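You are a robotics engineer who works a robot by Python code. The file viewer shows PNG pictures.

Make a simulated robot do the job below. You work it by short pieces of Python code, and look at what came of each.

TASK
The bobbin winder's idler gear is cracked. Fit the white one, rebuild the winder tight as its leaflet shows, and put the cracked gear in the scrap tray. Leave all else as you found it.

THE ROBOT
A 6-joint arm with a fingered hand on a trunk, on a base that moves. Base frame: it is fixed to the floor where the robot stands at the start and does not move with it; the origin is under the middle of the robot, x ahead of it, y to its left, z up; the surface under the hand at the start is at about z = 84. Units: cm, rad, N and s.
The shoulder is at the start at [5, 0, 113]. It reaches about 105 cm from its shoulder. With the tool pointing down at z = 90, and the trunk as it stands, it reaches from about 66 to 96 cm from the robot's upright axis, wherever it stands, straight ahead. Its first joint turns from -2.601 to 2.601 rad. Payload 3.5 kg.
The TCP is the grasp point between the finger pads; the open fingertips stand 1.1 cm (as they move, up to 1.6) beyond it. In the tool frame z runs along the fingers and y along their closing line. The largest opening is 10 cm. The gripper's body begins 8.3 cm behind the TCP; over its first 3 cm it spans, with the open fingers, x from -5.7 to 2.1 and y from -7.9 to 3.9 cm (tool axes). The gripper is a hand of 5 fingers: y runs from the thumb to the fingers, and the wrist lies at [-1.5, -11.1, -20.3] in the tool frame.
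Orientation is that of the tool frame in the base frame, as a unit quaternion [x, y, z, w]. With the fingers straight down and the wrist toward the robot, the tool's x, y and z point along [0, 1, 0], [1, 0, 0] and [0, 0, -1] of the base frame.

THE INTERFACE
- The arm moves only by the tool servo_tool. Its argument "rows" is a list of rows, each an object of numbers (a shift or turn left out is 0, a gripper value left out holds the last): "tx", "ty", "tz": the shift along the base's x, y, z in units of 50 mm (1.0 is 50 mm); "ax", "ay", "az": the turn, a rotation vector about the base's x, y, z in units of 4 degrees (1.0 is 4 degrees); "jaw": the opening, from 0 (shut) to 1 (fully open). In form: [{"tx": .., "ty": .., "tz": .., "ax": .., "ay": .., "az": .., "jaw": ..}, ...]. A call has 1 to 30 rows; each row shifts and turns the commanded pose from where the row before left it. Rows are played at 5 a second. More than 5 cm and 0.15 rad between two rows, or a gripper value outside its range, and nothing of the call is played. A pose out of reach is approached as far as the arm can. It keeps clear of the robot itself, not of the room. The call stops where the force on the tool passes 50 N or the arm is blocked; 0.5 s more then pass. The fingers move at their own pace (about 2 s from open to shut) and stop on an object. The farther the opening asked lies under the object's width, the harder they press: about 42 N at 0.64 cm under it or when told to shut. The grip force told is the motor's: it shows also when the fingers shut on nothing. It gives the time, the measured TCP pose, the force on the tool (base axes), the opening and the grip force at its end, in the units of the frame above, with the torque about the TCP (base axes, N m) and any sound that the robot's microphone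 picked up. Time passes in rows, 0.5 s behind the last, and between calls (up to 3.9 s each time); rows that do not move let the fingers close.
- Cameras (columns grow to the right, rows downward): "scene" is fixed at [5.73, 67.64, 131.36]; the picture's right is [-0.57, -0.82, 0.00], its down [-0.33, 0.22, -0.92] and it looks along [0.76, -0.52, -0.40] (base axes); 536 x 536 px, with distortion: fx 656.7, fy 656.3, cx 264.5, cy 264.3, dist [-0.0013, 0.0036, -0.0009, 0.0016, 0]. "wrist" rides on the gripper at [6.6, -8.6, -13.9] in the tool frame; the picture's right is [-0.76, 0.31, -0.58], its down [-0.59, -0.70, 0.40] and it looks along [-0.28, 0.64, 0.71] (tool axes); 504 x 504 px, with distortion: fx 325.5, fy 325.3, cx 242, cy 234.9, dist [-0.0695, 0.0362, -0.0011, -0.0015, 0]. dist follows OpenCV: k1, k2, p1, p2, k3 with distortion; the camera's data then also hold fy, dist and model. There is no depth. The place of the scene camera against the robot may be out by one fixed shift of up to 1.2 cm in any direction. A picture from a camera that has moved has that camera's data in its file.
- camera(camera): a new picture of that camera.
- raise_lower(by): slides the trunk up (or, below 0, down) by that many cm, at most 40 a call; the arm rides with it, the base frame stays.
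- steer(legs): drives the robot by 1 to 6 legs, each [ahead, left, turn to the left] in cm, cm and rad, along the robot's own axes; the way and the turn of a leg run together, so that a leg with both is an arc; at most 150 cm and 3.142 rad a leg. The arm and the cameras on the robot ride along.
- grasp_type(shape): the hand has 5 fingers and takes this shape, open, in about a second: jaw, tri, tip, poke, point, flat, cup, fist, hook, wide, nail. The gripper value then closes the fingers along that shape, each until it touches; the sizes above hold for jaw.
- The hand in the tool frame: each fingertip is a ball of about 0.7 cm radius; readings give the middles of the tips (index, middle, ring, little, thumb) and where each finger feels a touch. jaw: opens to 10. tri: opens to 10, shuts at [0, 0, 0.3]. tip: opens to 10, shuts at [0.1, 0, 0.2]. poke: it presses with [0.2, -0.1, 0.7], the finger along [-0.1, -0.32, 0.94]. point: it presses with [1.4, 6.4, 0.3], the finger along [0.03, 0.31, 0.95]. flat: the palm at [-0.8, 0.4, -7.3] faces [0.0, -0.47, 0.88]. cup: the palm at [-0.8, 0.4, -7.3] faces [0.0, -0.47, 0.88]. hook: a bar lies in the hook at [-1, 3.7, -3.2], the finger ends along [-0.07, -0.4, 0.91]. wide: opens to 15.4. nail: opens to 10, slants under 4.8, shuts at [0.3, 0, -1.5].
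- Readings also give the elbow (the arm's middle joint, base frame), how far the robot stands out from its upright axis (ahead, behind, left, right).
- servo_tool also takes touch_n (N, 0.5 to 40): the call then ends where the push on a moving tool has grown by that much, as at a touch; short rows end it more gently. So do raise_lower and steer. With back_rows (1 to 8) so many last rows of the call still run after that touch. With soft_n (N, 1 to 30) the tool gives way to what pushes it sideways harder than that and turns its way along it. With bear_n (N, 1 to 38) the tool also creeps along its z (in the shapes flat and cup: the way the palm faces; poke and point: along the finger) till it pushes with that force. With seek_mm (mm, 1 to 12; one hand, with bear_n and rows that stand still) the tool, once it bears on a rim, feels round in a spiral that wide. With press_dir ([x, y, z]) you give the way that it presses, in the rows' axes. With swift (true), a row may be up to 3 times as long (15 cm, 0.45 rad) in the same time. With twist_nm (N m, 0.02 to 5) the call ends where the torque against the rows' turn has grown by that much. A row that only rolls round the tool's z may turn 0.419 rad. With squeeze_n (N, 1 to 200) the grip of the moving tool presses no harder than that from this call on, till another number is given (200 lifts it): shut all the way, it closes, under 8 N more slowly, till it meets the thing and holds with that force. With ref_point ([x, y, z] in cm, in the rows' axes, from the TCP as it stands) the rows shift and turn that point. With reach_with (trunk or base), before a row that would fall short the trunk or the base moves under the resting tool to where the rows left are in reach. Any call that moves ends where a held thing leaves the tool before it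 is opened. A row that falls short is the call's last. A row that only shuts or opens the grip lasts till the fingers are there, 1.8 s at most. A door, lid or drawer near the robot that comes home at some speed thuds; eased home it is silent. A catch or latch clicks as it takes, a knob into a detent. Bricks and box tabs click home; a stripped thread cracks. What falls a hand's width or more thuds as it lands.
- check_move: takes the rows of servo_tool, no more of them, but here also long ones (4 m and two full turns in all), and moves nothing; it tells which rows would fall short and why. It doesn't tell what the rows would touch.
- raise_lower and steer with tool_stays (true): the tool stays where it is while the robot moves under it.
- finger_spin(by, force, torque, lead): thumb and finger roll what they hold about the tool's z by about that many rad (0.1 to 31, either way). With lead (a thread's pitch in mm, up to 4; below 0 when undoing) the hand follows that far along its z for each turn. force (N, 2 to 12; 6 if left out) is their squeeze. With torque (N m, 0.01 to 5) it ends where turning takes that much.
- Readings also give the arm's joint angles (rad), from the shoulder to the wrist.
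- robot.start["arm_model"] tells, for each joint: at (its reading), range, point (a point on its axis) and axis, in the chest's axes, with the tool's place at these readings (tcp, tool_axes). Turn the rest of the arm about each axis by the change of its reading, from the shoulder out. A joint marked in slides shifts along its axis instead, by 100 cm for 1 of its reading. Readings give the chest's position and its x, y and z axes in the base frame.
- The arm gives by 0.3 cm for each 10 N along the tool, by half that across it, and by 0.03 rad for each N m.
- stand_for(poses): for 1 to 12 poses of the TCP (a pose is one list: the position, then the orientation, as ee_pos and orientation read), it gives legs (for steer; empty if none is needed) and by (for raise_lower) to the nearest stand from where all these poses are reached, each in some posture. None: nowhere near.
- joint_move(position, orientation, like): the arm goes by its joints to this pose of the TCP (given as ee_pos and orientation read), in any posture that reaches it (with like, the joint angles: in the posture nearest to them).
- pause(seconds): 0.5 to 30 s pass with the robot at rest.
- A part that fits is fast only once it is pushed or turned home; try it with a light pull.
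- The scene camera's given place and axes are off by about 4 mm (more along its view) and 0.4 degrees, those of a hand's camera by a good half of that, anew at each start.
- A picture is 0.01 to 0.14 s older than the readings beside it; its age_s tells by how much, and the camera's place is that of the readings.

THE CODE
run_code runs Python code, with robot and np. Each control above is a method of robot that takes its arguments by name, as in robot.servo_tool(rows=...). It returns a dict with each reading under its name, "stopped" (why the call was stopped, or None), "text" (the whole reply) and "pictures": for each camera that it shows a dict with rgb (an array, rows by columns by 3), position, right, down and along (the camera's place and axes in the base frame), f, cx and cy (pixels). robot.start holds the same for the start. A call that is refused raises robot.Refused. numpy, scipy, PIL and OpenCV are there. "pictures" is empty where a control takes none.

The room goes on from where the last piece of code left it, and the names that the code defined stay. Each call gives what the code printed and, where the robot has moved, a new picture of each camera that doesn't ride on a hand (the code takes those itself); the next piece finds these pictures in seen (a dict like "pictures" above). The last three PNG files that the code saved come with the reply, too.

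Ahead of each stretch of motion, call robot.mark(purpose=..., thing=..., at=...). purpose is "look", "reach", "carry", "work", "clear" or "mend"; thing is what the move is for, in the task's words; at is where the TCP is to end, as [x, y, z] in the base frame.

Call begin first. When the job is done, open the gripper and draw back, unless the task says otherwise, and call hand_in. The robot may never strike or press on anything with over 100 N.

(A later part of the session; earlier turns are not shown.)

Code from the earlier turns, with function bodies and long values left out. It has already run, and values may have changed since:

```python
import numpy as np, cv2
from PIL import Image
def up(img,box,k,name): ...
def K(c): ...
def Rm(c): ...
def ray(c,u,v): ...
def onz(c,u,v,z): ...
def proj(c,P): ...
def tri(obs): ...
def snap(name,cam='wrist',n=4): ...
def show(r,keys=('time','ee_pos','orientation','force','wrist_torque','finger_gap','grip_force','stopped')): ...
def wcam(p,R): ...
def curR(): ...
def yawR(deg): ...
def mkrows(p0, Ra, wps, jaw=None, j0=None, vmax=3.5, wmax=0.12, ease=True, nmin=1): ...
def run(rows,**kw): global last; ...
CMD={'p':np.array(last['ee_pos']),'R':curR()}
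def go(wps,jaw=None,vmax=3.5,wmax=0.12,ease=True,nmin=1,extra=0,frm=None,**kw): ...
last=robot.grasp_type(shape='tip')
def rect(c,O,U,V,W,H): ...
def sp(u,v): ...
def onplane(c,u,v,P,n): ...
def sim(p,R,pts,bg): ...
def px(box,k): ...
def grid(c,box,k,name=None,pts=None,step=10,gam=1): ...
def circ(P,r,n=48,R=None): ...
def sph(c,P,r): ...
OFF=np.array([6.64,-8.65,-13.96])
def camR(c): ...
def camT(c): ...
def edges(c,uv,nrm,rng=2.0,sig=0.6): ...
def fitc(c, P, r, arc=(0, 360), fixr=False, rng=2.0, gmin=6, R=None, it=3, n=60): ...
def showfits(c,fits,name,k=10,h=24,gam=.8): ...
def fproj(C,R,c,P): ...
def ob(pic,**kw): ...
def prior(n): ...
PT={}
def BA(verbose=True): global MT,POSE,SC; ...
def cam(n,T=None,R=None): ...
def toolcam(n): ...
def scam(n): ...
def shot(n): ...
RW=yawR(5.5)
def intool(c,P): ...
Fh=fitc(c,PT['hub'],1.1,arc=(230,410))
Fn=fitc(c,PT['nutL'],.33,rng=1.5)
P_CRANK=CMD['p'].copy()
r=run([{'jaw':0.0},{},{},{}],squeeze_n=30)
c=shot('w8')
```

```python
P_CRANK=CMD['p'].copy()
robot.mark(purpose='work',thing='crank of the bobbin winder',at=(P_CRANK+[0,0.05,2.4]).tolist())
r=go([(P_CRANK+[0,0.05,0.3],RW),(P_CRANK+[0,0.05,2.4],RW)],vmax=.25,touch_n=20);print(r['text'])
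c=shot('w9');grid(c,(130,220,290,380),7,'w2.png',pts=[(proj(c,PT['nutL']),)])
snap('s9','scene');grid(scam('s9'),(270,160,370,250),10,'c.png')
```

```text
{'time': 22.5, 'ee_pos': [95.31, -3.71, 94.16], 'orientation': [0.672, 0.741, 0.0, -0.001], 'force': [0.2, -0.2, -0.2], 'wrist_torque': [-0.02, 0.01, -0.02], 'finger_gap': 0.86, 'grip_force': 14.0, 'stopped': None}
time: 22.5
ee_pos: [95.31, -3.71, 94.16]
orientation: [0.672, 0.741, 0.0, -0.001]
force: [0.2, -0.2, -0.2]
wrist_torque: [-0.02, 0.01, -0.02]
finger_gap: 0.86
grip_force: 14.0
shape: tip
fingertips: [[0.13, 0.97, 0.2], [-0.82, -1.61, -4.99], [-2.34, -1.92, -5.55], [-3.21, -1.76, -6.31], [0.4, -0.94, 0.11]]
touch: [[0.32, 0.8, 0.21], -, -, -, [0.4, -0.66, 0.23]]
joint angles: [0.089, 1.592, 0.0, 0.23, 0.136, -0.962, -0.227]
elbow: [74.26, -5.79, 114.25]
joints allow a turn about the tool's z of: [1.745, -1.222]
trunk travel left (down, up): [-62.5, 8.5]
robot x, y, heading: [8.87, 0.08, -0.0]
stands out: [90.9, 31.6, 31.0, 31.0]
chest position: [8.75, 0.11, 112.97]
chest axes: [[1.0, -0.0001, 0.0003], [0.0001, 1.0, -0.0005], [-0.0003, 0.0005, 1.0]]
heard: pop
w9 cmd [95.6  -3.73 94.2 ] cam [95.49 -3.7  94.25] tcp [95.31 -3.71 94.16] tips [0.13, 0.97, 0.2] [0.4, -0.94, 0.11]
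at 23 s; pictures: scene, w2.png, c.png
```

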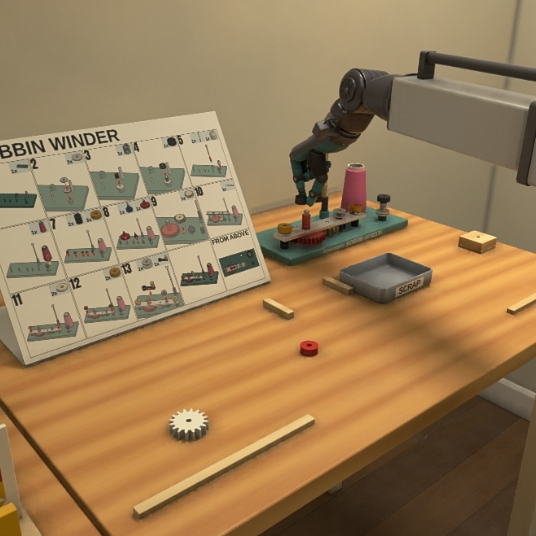

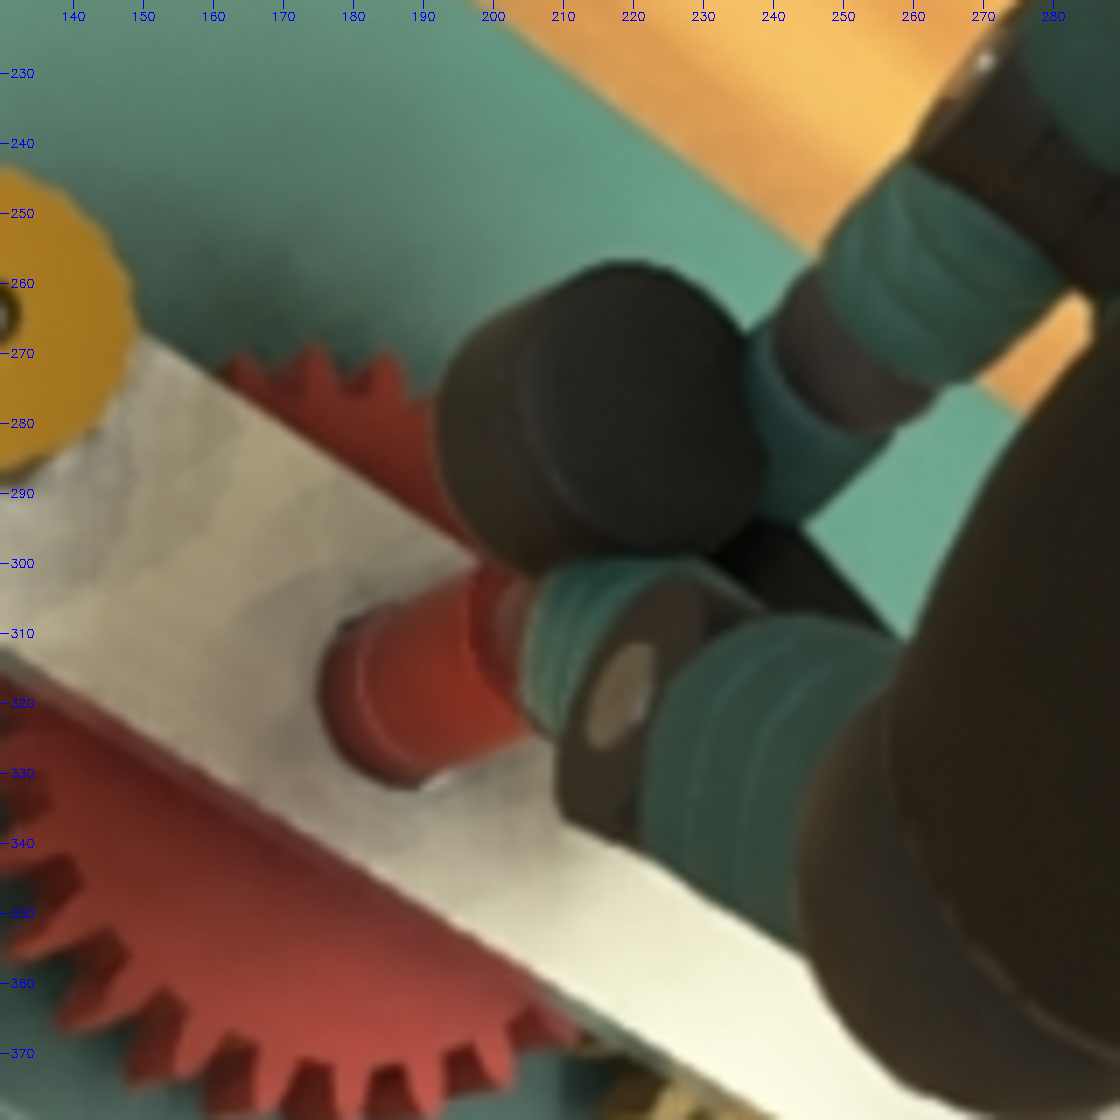

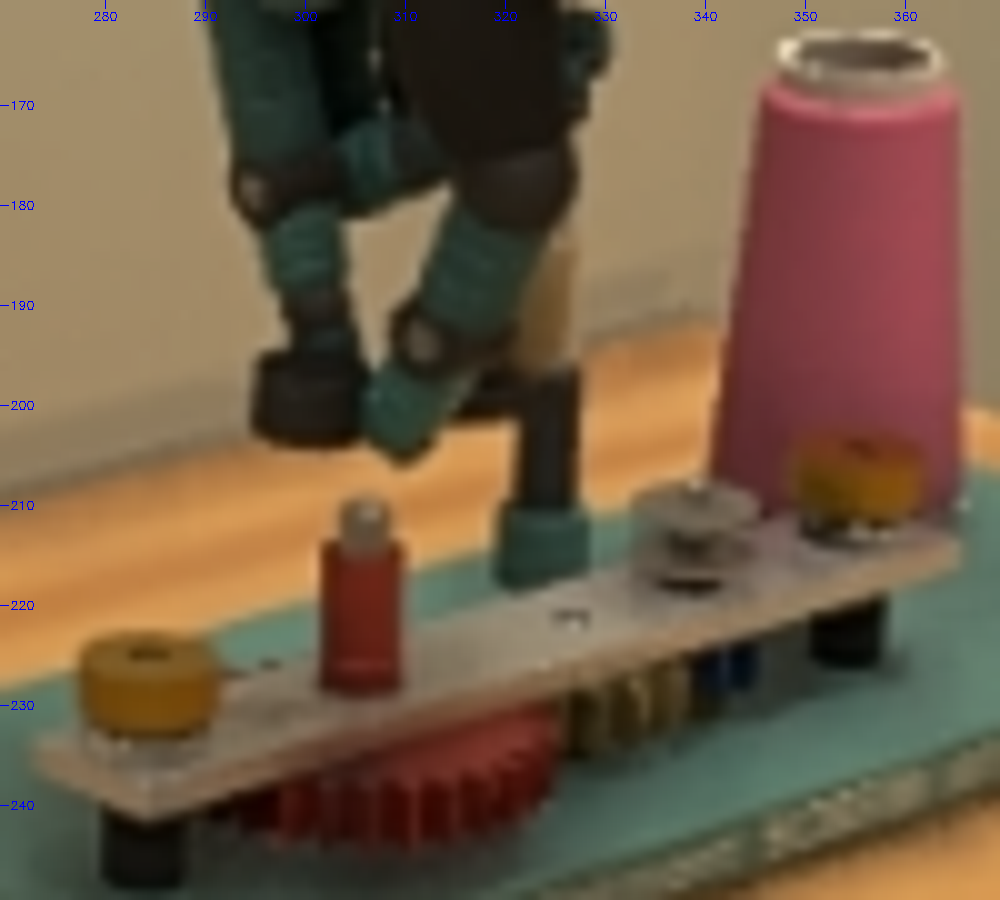

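```python
BA(False)
print({k:v.round(2).tolist() for k,v in PT.items()},MT[0]-OFF)
c=cam('w9');s_=scam('s9')
P,e=tri([(c,221.5,278.5),(s_,300.4,196.0)]);print('hub top',P,e,intool(c,P))
print('spigot',onplane(s_,306,210.5,PT['nutL'],np.cross(PT['nutR']-PT['nutL'],[0,0,1])))
def topview(c,z,x0=50,x1=112,y0=-40,y1=45,k=14):
    return rect(c,np.array([x1,y1,z]),np.array([0,y0-y1,0]),np.array([x0-x1,0,0]),int((y1-y0)*k),int((x1-x0)*k))
def tv(c,z,name=None,x0=50,x1=112,y0=-40,y1=45,k=14,step=5,pts=()):
    im=np.ascontiguousarray(topview(c,z,x0,x1,y0,y1,k))
    for x in np.arange(np.ceil(x0/step)*step,x1,step):
        Y=int((x1-x)*k);cv2.putText(im,'%g'%x,(2,Y+4),0,.4,(0,0,255),1)
        for y in np.arange(np.ceil(y0/step)*step,y1,step): cv2.circle(im,(int((y1-y)*k),Y),1,(0,0,255),-1)
    for y in np.arange(np.ceil(y0/step)*step,y1,step): cv2.putText(im,'%g'%y,(int((y1-y)*k)-8,12),0,.4,(0,0,255),1)
    for P in pts:
        for p in np.atleast_2d(P): cv2.circle(im,(int(((y1-p[1])*k-.5)*16),int(((x1-p[0])*k-.5)*16)),18,(255,0,255),-1,cv2.LINE_AA,4)
    if name: Image.fromarray(im).save(name)
    return im
tv(cam('w2'),85.2,'a.png');tv(scam('s9'),85.2,'b.png')
for n,a,b in [('trayFL',(cam('w2'),262,475),(382,289.5)),('trayFR',(cam('w2'),340,495),(431,269.5)),('trayBR',(cam('w2'),341,414),(388.5,253))]: print(n,tri([a,(s_,*b)]))
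```

```text
{'BL': [83.17, 52.02, 84.72], 'BR': [87.27, 10.12, 84.07], 'TR': [101.6, 11.75, 110.67], 'bBL': [104.08, 5.06, 85.82], 'bFL': [90.31, 3.68, 85.83], 'bFR': [93.48, -28.9, 85.82], 'block': [78.11, -31.7, 86.35], 'bob': [96.35, -12.56, 90.1], 'brFL': [93.28, 2.84, 88.36], 'brFR': [95.43, -18.9, 88.35], 'gear': [60.11, 40.52, 85.22], 'hub': [95.52, -3.73, 92.33], 'idler': [96.1, -9.28, 88.37], 'knob': [95.93, -8.21, 94.56], 'nutL': [95.0, 1.58, 90.26], 'nutR': [96.8, -17.16, 90.26], 'red': [65.75, 18.8, 85.13], 'tens': [96.18, -24.15, 90.99]} [-0.11  0.15  0.26]
hub top [95.4  -2.25 94.9 ] [[-0.0, -0.1], [0.0, 0.0]] [ 1.46  0.08 -0.7 ]
spigot [95.51 -3.74 91.83]
trayFL (array([70.27,  0.66, 87.03]), [[-2.0, -2.1], [1.6, -0.9]])
trayFR (array([ 71.99, -12.16,  86.6 ]), [[-1.4, -1.1], [0.8, -0.7]])
trayBR (array([ 80.9 , -10.9 ,  86.68]), [[0.2, 0.2], [-0.2, 0.1]])
at 23 s; pictures: a.png, b.png
```

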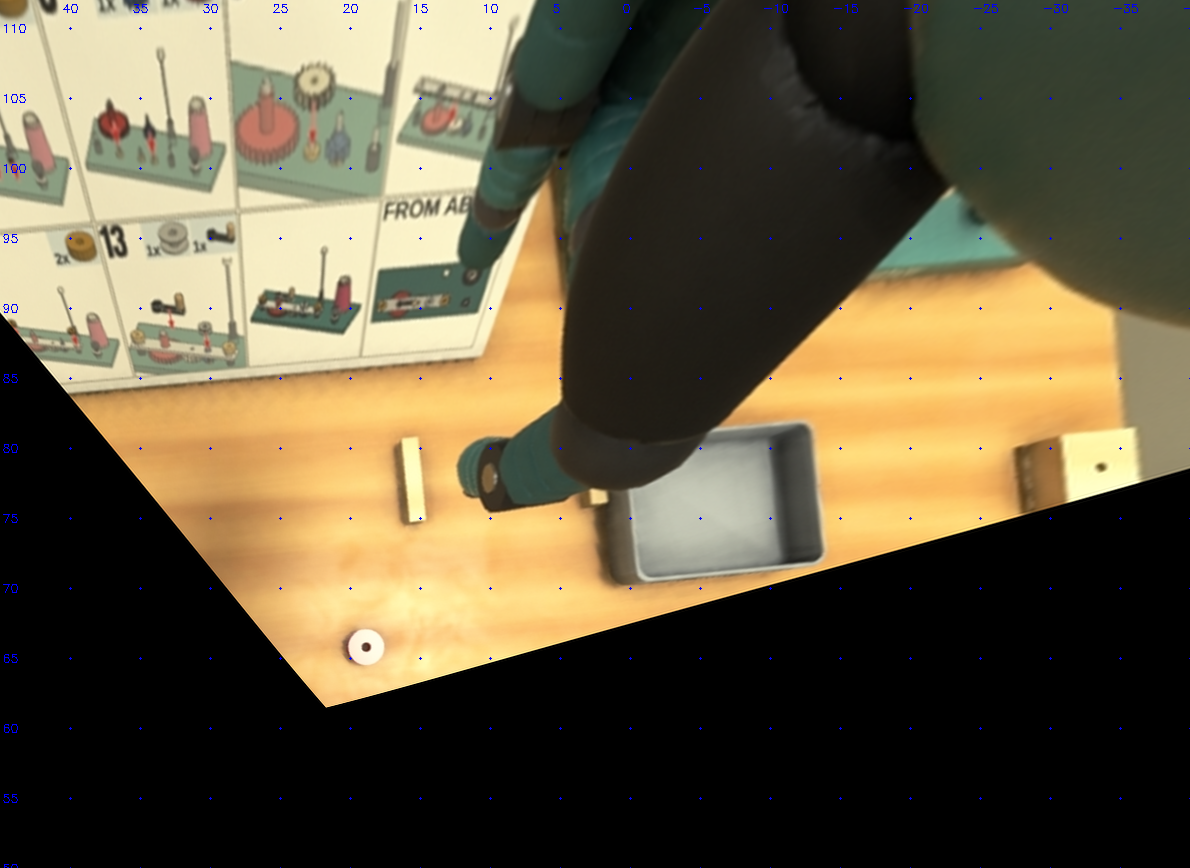

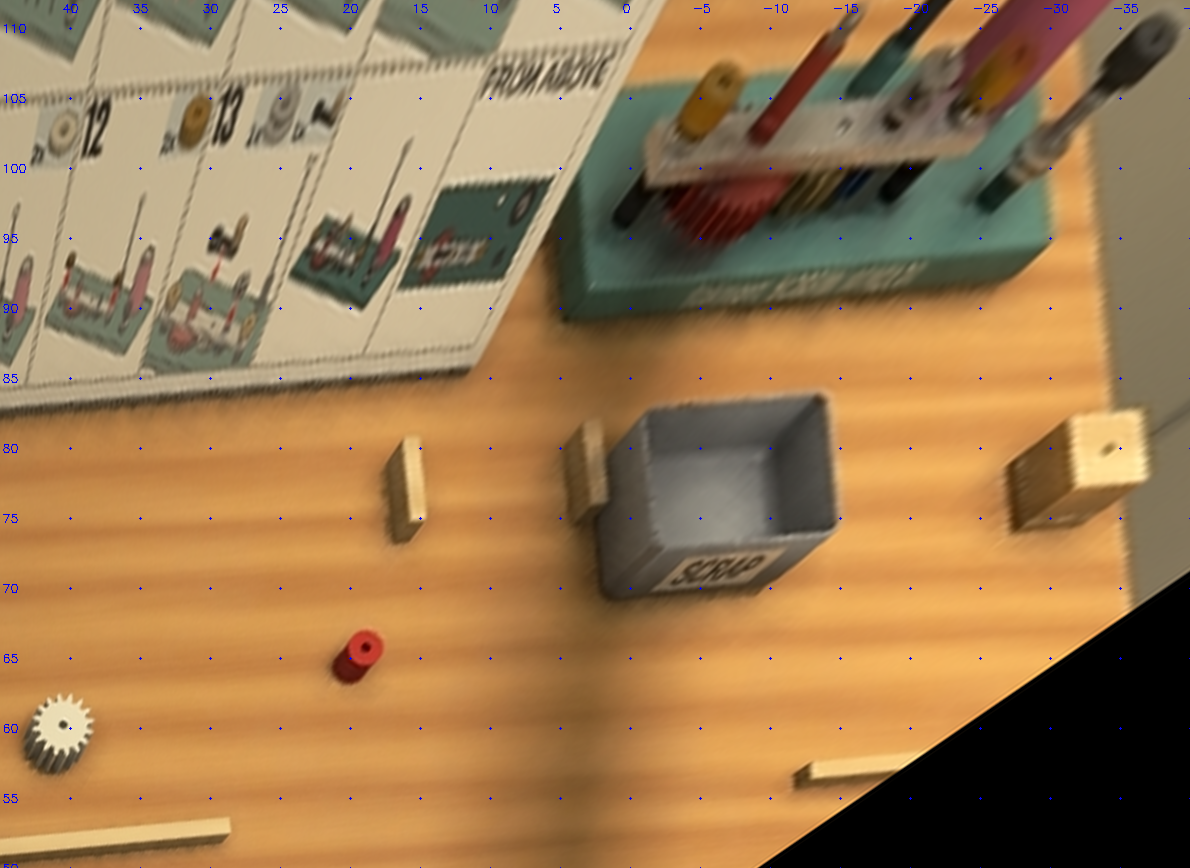

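```python
RC=yawR(12)
robot.mark(purpose='carry',thing='crank of the bobbin winder',at=[85.8,0.5,85.1])
go([((91,-1.5,94.6),yawR(8)),((86.3,0.3,90.5),RC),((85.8,0.5,85.9),RC)],vmax=2.2)
c=shot('w10');grid(c,(130,220,290,380),7,'w2.png')
r=go([((85.8,0.5,84.7),RC)],vmax=.1,ease=False,touch_n=2.5);print(r['text'])
c=shot('w11');up(c['rgb'],(0,0,504,504),2,'w.png')
snap('s11','scene');grid(scam('s11'),(270,200,370,300),10,'c.png')
```

```text
{'time': 24.7, 'ee_pos': [85.69, 0.41, 85.95], 'orientation': [0.632, 0.775, 0.0, 0.001], 'force': [-0.1, 0.7, 0.4], 'wrist_torque': [0.01, 0.0, 0.01], 'finger_gap': 0.76, 'grip_force': 13.7, 'stopped': None}
w10 cmd [85.8  0.5 85.9] cam [85.75  0.36 86.01] tcp [85.69  0.41 85.95] tips [0.13, 0.97, 0.2] [0.15, -0.95, 0.29]
{'time': 27.5, 'ee_pos': [85.7, 0.43, 85.3], 'orientation': [0.632, 0.775, 0.0, 0.001], 'force': [0.1, -0.6, -0.2], 'wrist_torque': [0.02, 0.0, 0.01], 'finger_gap': 0.66, 'grip_force': 16.1, 'stopped': "stopped in row 11: the force on the tool changed by as much as was asked; the commanded pose now lies on the row's line, as far along as the tool got"}
time: 27.5
ee_pos: [85.7, 0.43, 85.3]
orientation: [0.632, 0.775, 0.0, 0.001]
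force: [0.1, -0.6, -0.2]
wrist_torque: [0.02, 0.0, 0.01]
finger_gap: 0.66
grip_force: 16.1
shape: tip
fingertips: [[0.25, 1.1, 0.31], [-0.82, -1.61, -4.99], [-2.34, -1.92, -5.55], [-3.21, -1.76, -6.31], [-0.21, -0.95, 0.21]]
touch: [[0.16, 0.87, 0.33], -, -, -, [0.0, -0.5, 0.18]]
joint angles: [0.054, 1.449, 0.0, 0.138, 0.209, -0.829, -0.351]
elbow: [64.91, -2.64, 106.71]
joints allow a turn about the tool's z of: [2.618, -2.094]
trunk travel left (down, up): [-62.5, 8.5]
robot x, y, heading: [8.87, 0.08, -0.0]
stands out: [81.4, 31.6, 31.0, 31.0]
chest position: [8.73, 0.12, 112.97]
chest axes: [[1.0, 0.0, 0.0005], [0.0, 1.0, -0.0006], [-0.0005, 0.0006, 1.0]]
stopped in row 11: the force on the tool changed by as much as was asked; the commanded pose now lies on the row's line, as far along as the tool got
w11 cmd [85.7   0.43 85.3 ] cam [85.72  0.44 85.15] tcp [85.7   0.43 85.3 ] tips [0.25, 1.1, 0.31] [-0.21, -0.95, 0.21]
at 28 s; pictures: scene, w2.png, w.png, c.png
```

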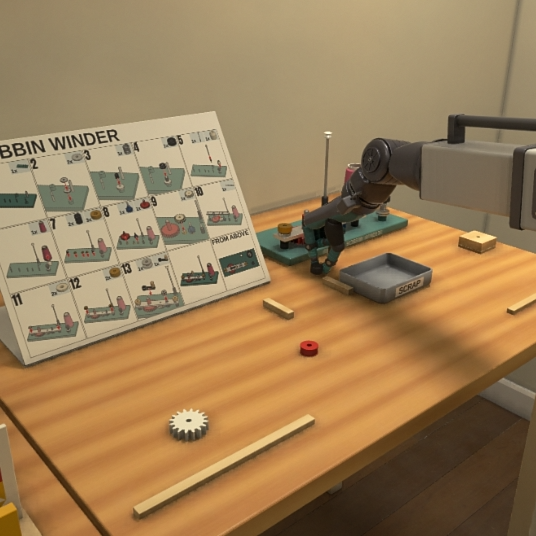

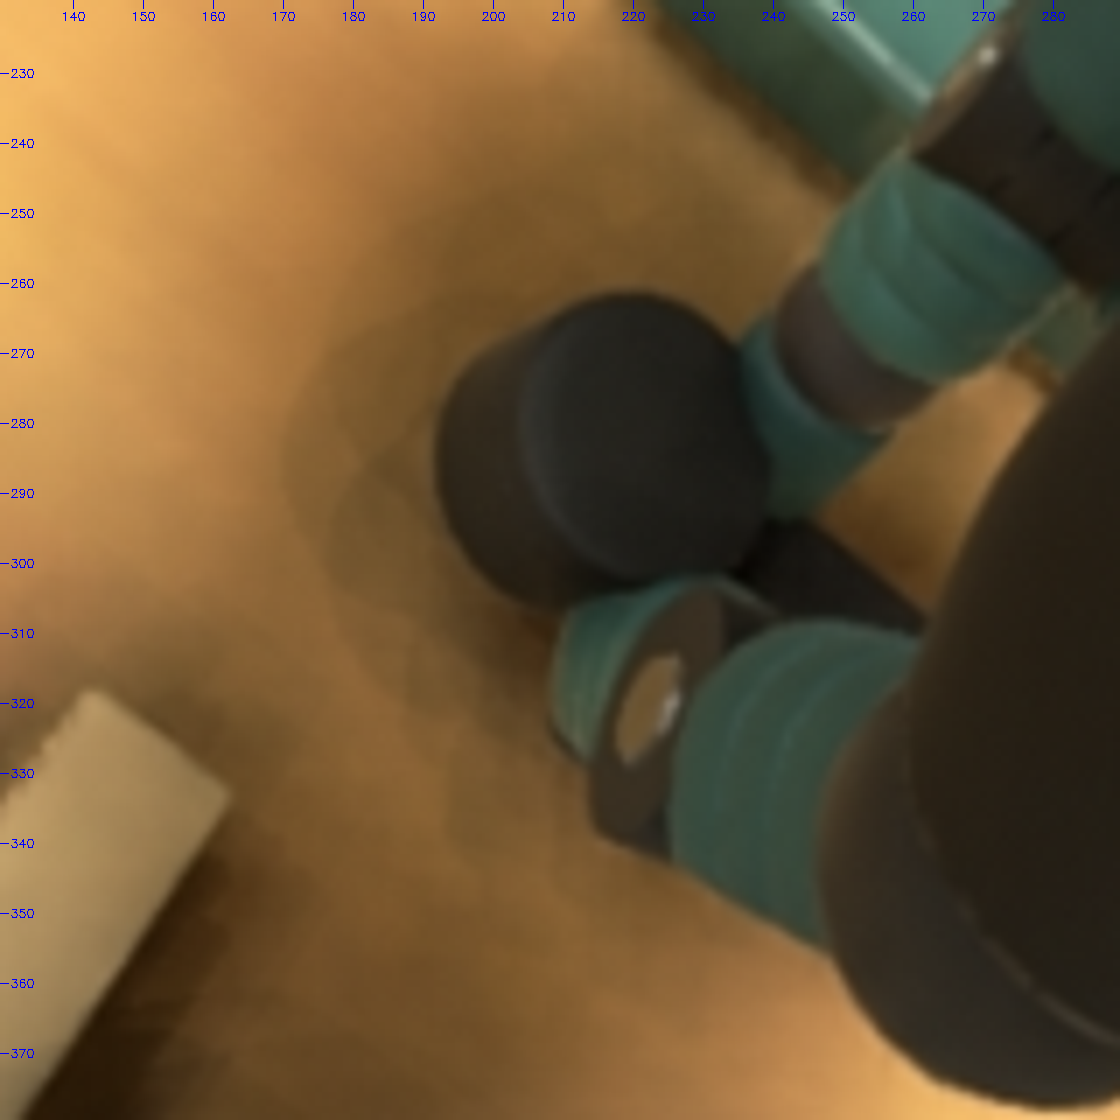

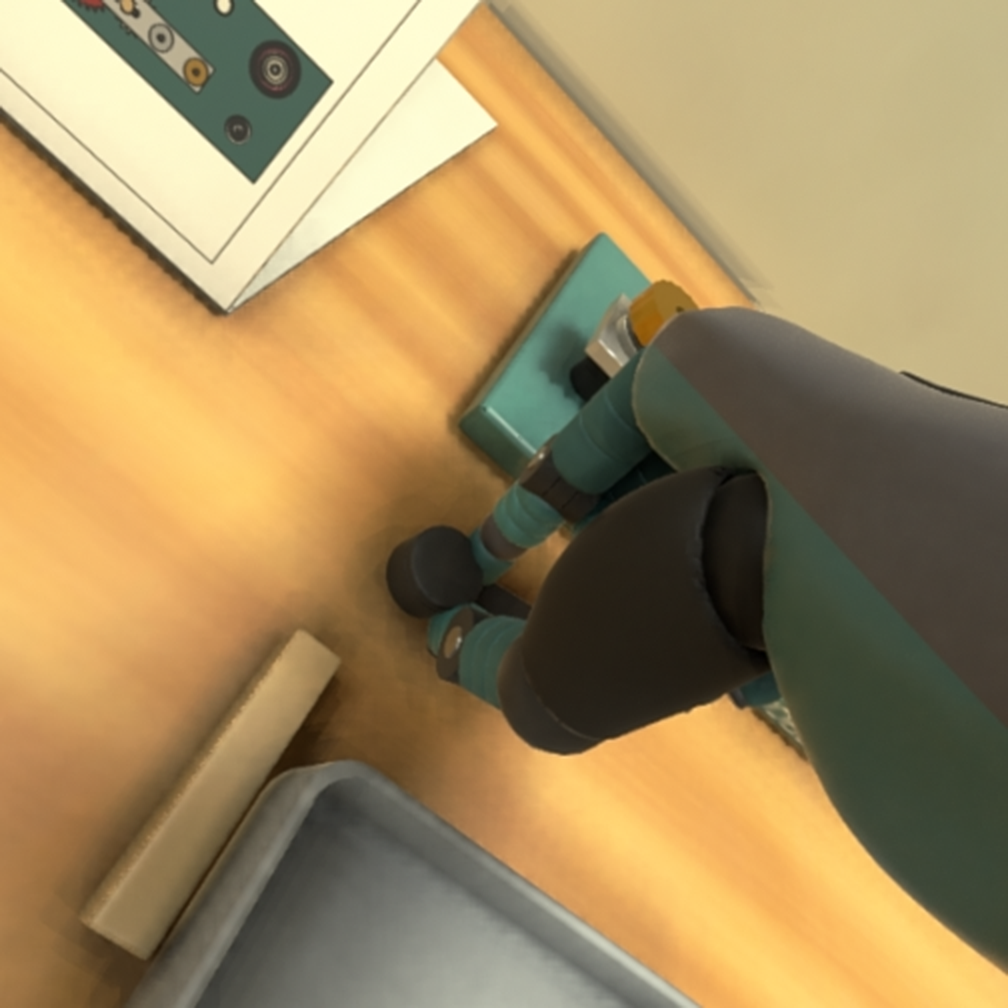

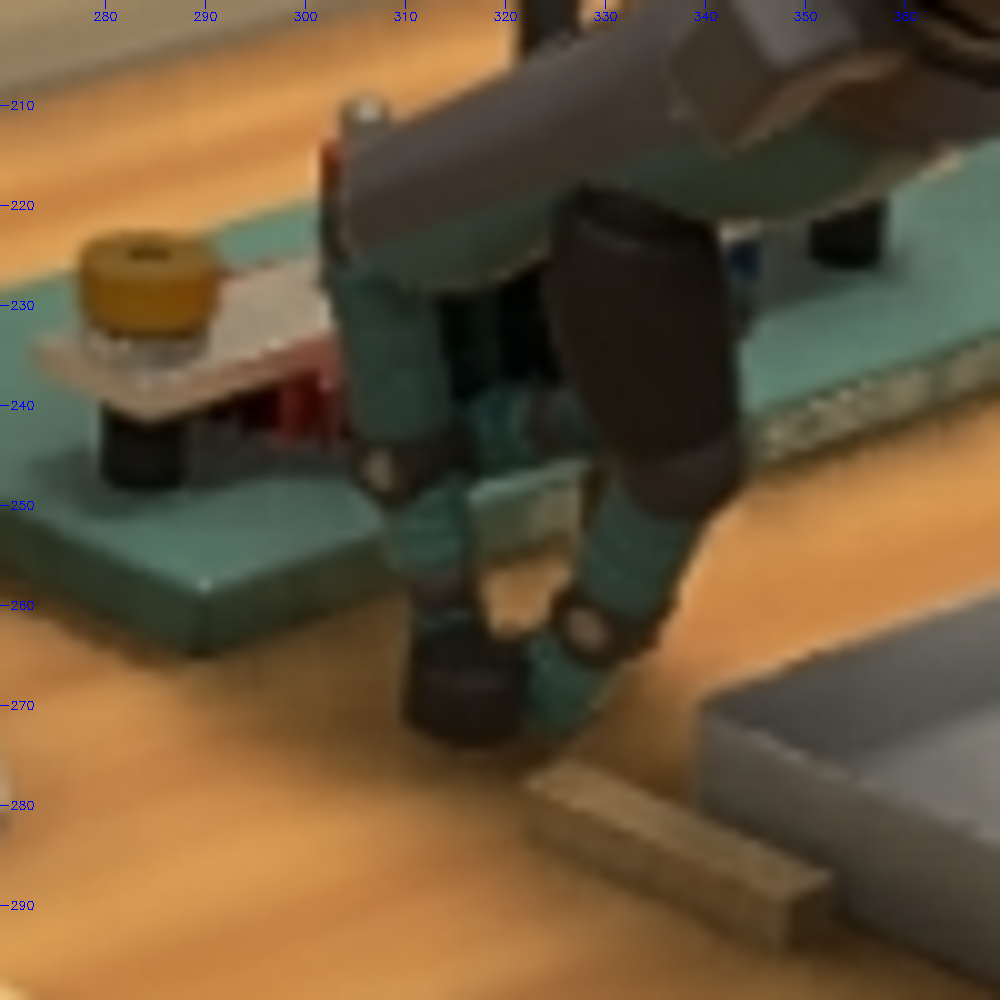

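```python
def meas():
    c=robot.camera(camera='wrist')['pictures']['wrist'];return (camT(c)+np.array(last['ee_pos']))/2
def go(wps,jaw=None,vmax=3.5,wmax=0.12,ease=True,nmin=1,extra=0,pre=(),quiet=False,**kw):
    p0,Ra=CMD['p'],CMD['R']
    wps=[(np.array(w[0],float),w[1] if w[1] is not None else Ra) for w in wps]
    rows=list(pre)+mkrows(p0,Ra,wps,jaw,vmax=vmax,wmax=wmax,ease=ease,nmin=nmin)+[{}]*extra
    r=run(rows,**kw)
    if r['stopped']:
        m=meas()
        if "row's line" in r['stopped']:
            P=[p0]+[w[0] for w in wps];best=None
            for a,b in zip(P[:-1],P[1:]):
                d=b-a;t=np.clip((m-a)@d/max(d@d,1e-9),-.5,1);q=a+t*d
                if best is None or np.linalg.norm(q-m)<np.linalg.norm(best-m): best=q
            CMD['p']=best
            if max((w[1]*Ra.inv()).magnitude() for w in wps)>1e-6: CMD['R']=curR()
        else: CMD['p']=m;CMD['R']=curR()
    else: CMD['p']=wps[-1][0].copy();CMD['R']=wps[-1][1]
    if not quiet: show(r)
    for l in r['text'].split('\n'):
        if l.startswith(('heard','touch','mean force')): print(l)
    return r
CMD['p']=np.array([85.71,0.43,85.22]);CMD['R']=RC
robot.mark(purpose='clear',thing='crank of the bobbin winder',at=[85.7,0.4,89])
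go([((85.71,0.43,89),RC)],pre=[{'jaw':.22},{},{}],vmax=1.6)
c=shot('w12');grid(c,(130,220,290,380),7,'w2.png')
robot.mark(purpose='reach',thing='bobbin',at=[96.35,-12.56,89.85])
last=robot.grasp_type(shape='tri');print(last['text'])
snap('s12','scene');grid(scam('s12'),(270,200,370,300),10,'c.png')
```

```text
{'time': 30.3, 'ee_pos': [85.64, 0.57, 88.86], 'orientation': [0.632, 0.775, 0.0, 0.001], 'force': [0.1, 0.1, -0.5], 'wrist_torque': [-0.06, -0.01, -0.01], 'finger_gap': 2.26, 'grip_force': 0.0, 'stopped': None}
w12 cmd [85.71  0.43 89.  ] cam [85.77  0.49 89.  ] tcp [85.64  0.57 88.86] tips [-0.01, 1.81, 0.34] [-0.03, -1.92, 0.26]
time: 31.2
ee_pos: [85.7, 0.5, 89.13]
orientation: [0.632, 0.775, 0.0, 0.001]
force: [0.4, -0.2, -0.4]
wrist_torque: [-0.02, 0.03, 0.0]
finger_gap: 9.82
grip_force: 0.1
shape: tri
fingertips: [[0.84, 5.42, -0.1], [-0.88, 5.32, 0.33], [-2.46, -1.73, -4.07], [-3.23, -1.45, -4.91], [-0.01, -5.73, 0.29]]
joint angles: [0.054, 1.51, 0.0, 0.134, 0.199, -0.888, -0.335]
elbow: [64.96, -2.71, 109.78]
trunk travel left (down, up): [-62.5, 8.5]
robot x, y, heading: [8.87, 0.08, -0.0]
stands out: [84.1, 31.6, 31.0, 31.0]
chest position: [8.73, 0.12, 112.97]
chest axes: [[1.0, 0.0, 0.0005], [0.0, 1.0, -0.0006], [-0.0005, 0.0006, 1.0]]
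at 31 s; pictures: scene, w2.png, c.png
```

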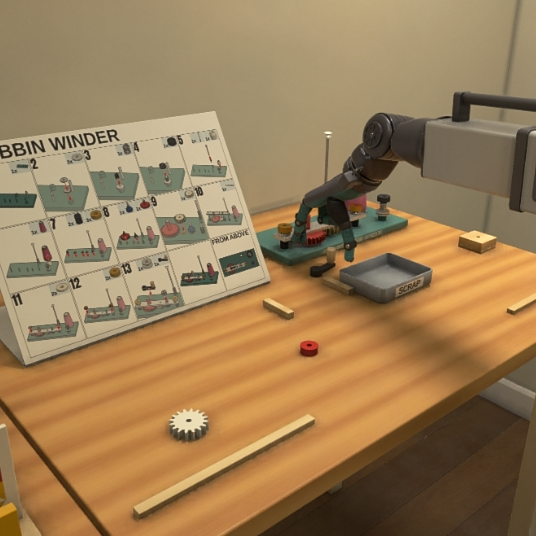

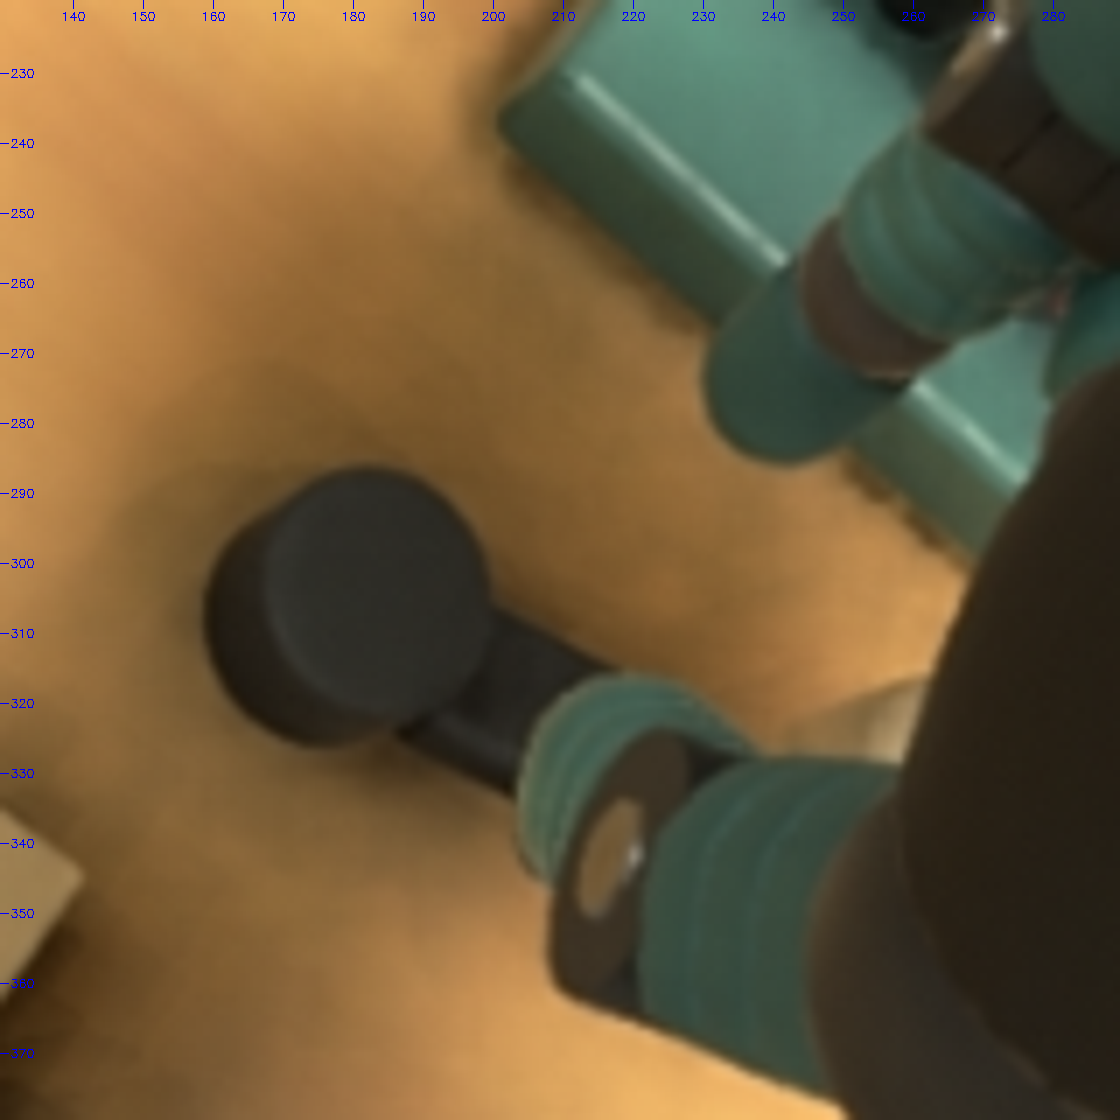

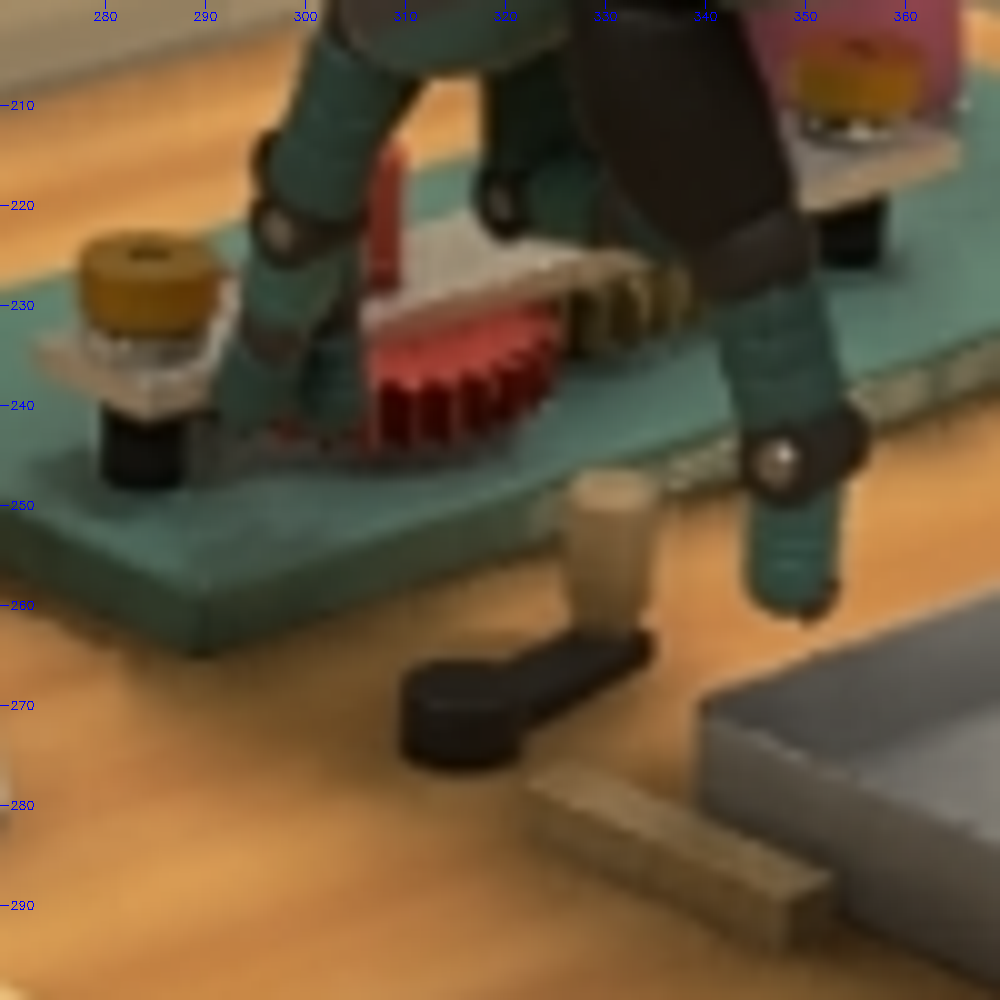

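```python
B=PT['bob'].copy()
go([((86.2,-1,93),yawR(10)),((93,-10,94.5),RW),((B[0],B[1],92.6),RW)],jaw=.38,vmax=2.4)
c=shot('w13');print(last['fingertips']);grid(c,(60,200,330,420),5,'w2.png',pts=[(proj(c,circ(B,1.28)),),(proj(c,PT['idler']),),(proj(c,PT['nutR']),),(proj(c,[95.52,-3.73,91.9]),)])
snap('s13','scene');grid(scam('s13'),(290,140,390,240),10,'c.png')
```

```text
{'time': 33.8, 'ee_pos': [96.25, -12.66, 92.59], 'orientation': [0.673, 0.739, -0.001, 0.0], 'force': [-0.3, -0.8, -1.1], 'wrist_torque': [0.02, 0.01, 0.02], 'finger_gap': 3.76, 'grip_force': 0.1, 'stopped': None}
w13 cmd [ 96.35 -12.56  92.6 ] cam [ 96.34 -12.53  92.77] tcp [ 96.25 -12.66  92.59] tips [0.87, 2.63, 0.37] [-0.01, -2.7, 0.3]
[[0.87, 2.63, 0.37], [-0.92, 2.64, 0.37], [-2.46, -1.73, -4.07], [-3.31, -1.55, -4.91], [-0.01, -2.7, 0.3]]
at 34 s; pictures: scene, w2.png, c.png
```

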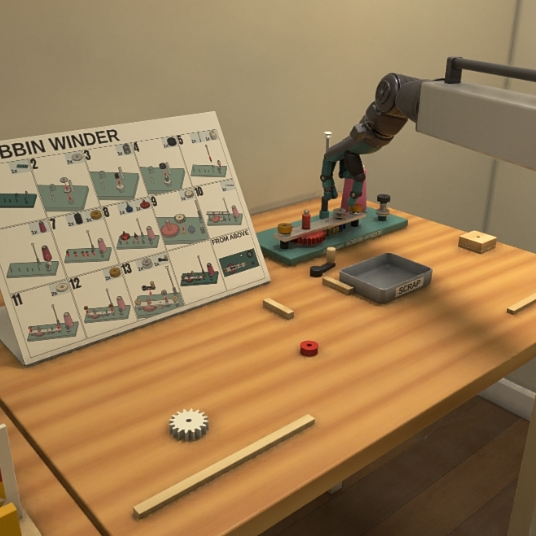

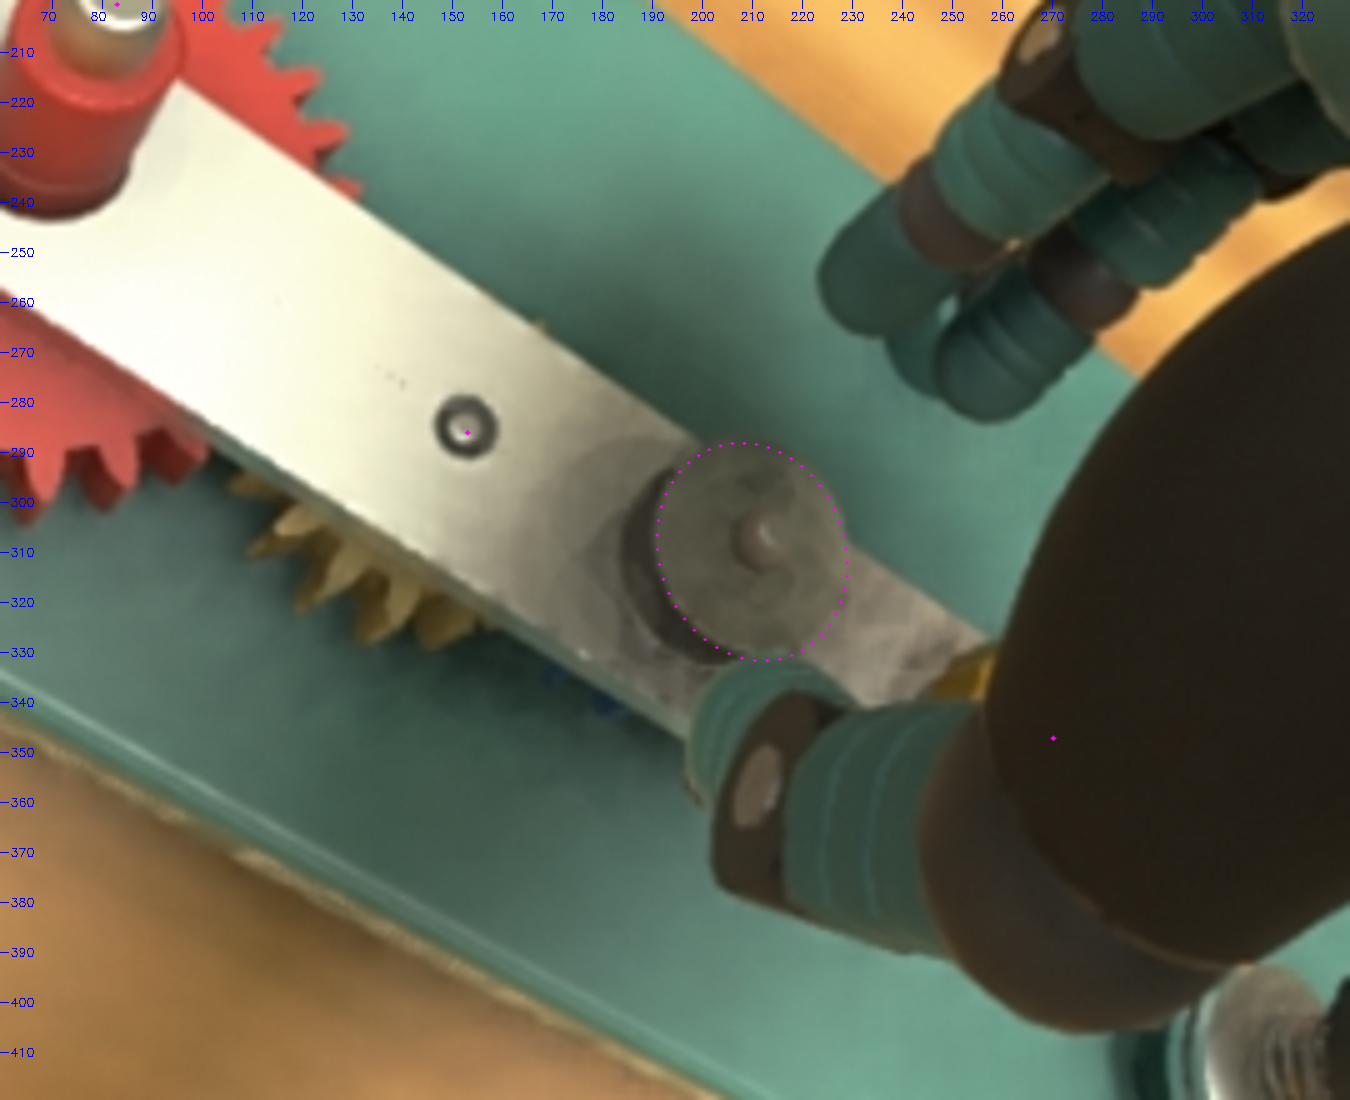

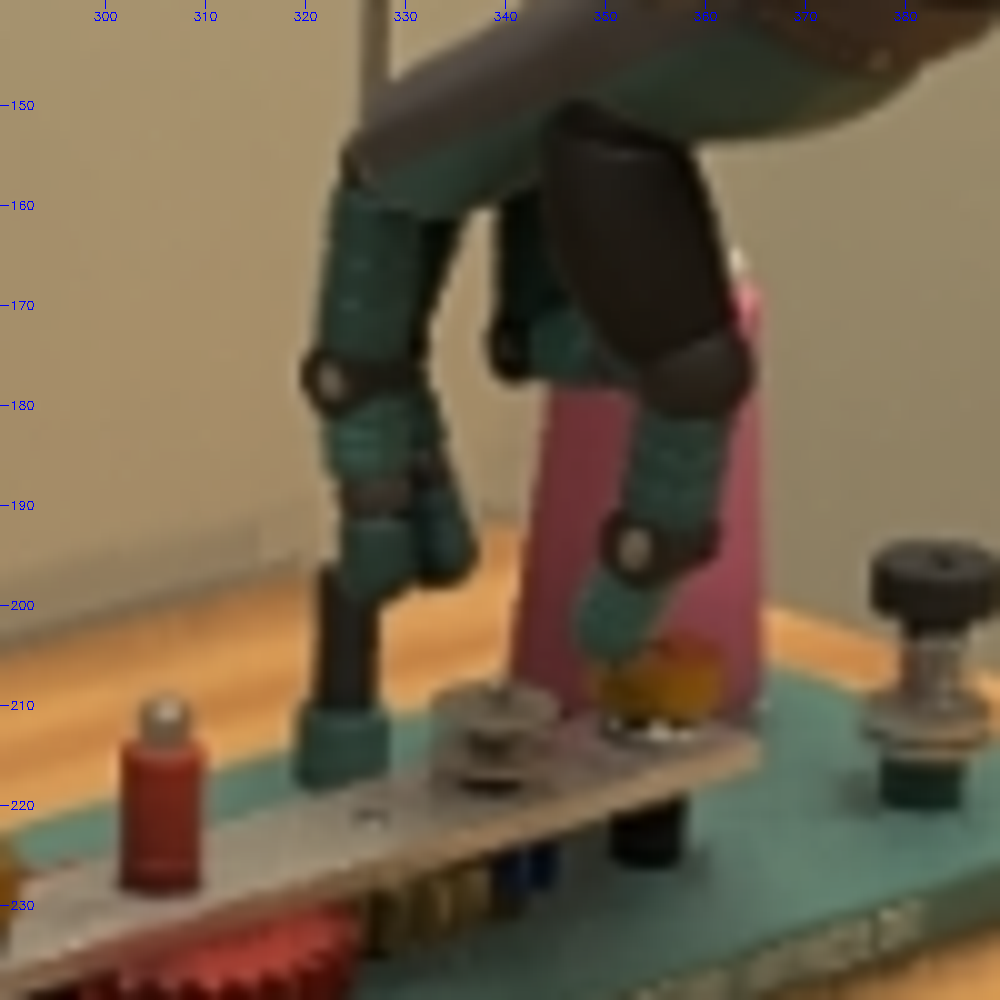

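```python
c=cam('w13');Fb=fitc(c,B,1.28,arc=(110,400));Fi=fitc(c,onz(c,152.6,285,88.36),.42,rng=1.5);print(Fb['P'],Fb['r'],Fi['P'],Fi['r'])
ob('w13',bob=(*Fb['uv'],.3),idler=(*Fi['uv'],.3))
grid(c,(0,130,130,260),7,'a.png')
P_BOB=np.array([Fb['P'][0]-.1,Fb['P'][1],89.85])+(CMD['p']-c['T'])*[1,1,0];print(P_BOB)
go([(P_BOB,RW)],vmax=.8,touch_n=4)
r=run([{'jaw':0.0},{},{}],squeeze_n=15);print(r['text'])
c=shot('w14');grid(c,(130,220,290,380),7,'w2.png',pts=[(proj(c,circ(B,1.28)),),(proj(c,PT['idler']),)])
snap('s14','scene');grid(scam('s14'),(290,160,390,260),10,'c.png')
```

```text
[ 96.4  -12.54  90.1 ] 1.3161337603478878 [96.16 -9.23 88.36] 0.39330776373866017
[ 96.33 -12.52  89.85]
{'time': 35.5, 'ee_pos': [96.24, -12.49, 89.87], 'orientation': [0.673, 0.739, -0.001, 0.0], 'force': [-0.4, 0.0, 0.0], 'wrist_torque': [-0.03, -0.01, 0.02], 'finger_gap': 3.76, 'grip_force': 0.0, 'stopped': None}
time: 37.9
ee_pos: [96.26, -12.5, 89.91]
orientation: [0.673, 0.739, -0.001, 0.001]
force: [2.8, -0.6, 0.1]
mean force: [1.08, 0.02, 0.2]
wrist_torque: [-0.04, -0.04, 0.0]
finger_gap: 1.71
grip_force: 14.2
shape: tri
fingertips: [[0.96, 1.41, 0.28], [-0.8, 1.6, 0.4], [-2.3, -2.01, -5.36], [-3.22, -1.72, -6.2], [0.1, -1.66, 0.31]]
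touch: [[0.66, 0.92, 0.4], [-0.73, 1.08, 0.45], -, -, [-0.13, -1.23, 0.23]]
joint angles: [0.208, 1.532, 0.0, 0.251, 0.227, -0.92, -0.38]
elbow: [75.56, -12.66, 110.62]
joints allow a turn about the tool's z of: [1.571, -0.873]
trunk travel left (down, up): [-62.5, 8.5]
robot x, y, heading: [8.87, 0.08, -0.0]
stands out: [92.7, 31.6, 31.0, 31.0]
chest position: [8.79, 0.09, 112.89]
chest axes: [[1.0, 0.0, -0.0001], [0.0, 1.0, -0.0003], [0.0001, 0.0003, 1.0]]
w14 cmd [ 96.33 -12.52  89.85] cam [ 96.26 -12.48  89.81] tcp [ 96.26 -12.5   89.91] tips [0.96, 1.41, 0.28] [0.1, -1.66, 0.31]
at 38 s; pictures: scene, a.png, w2.png, c.png
```

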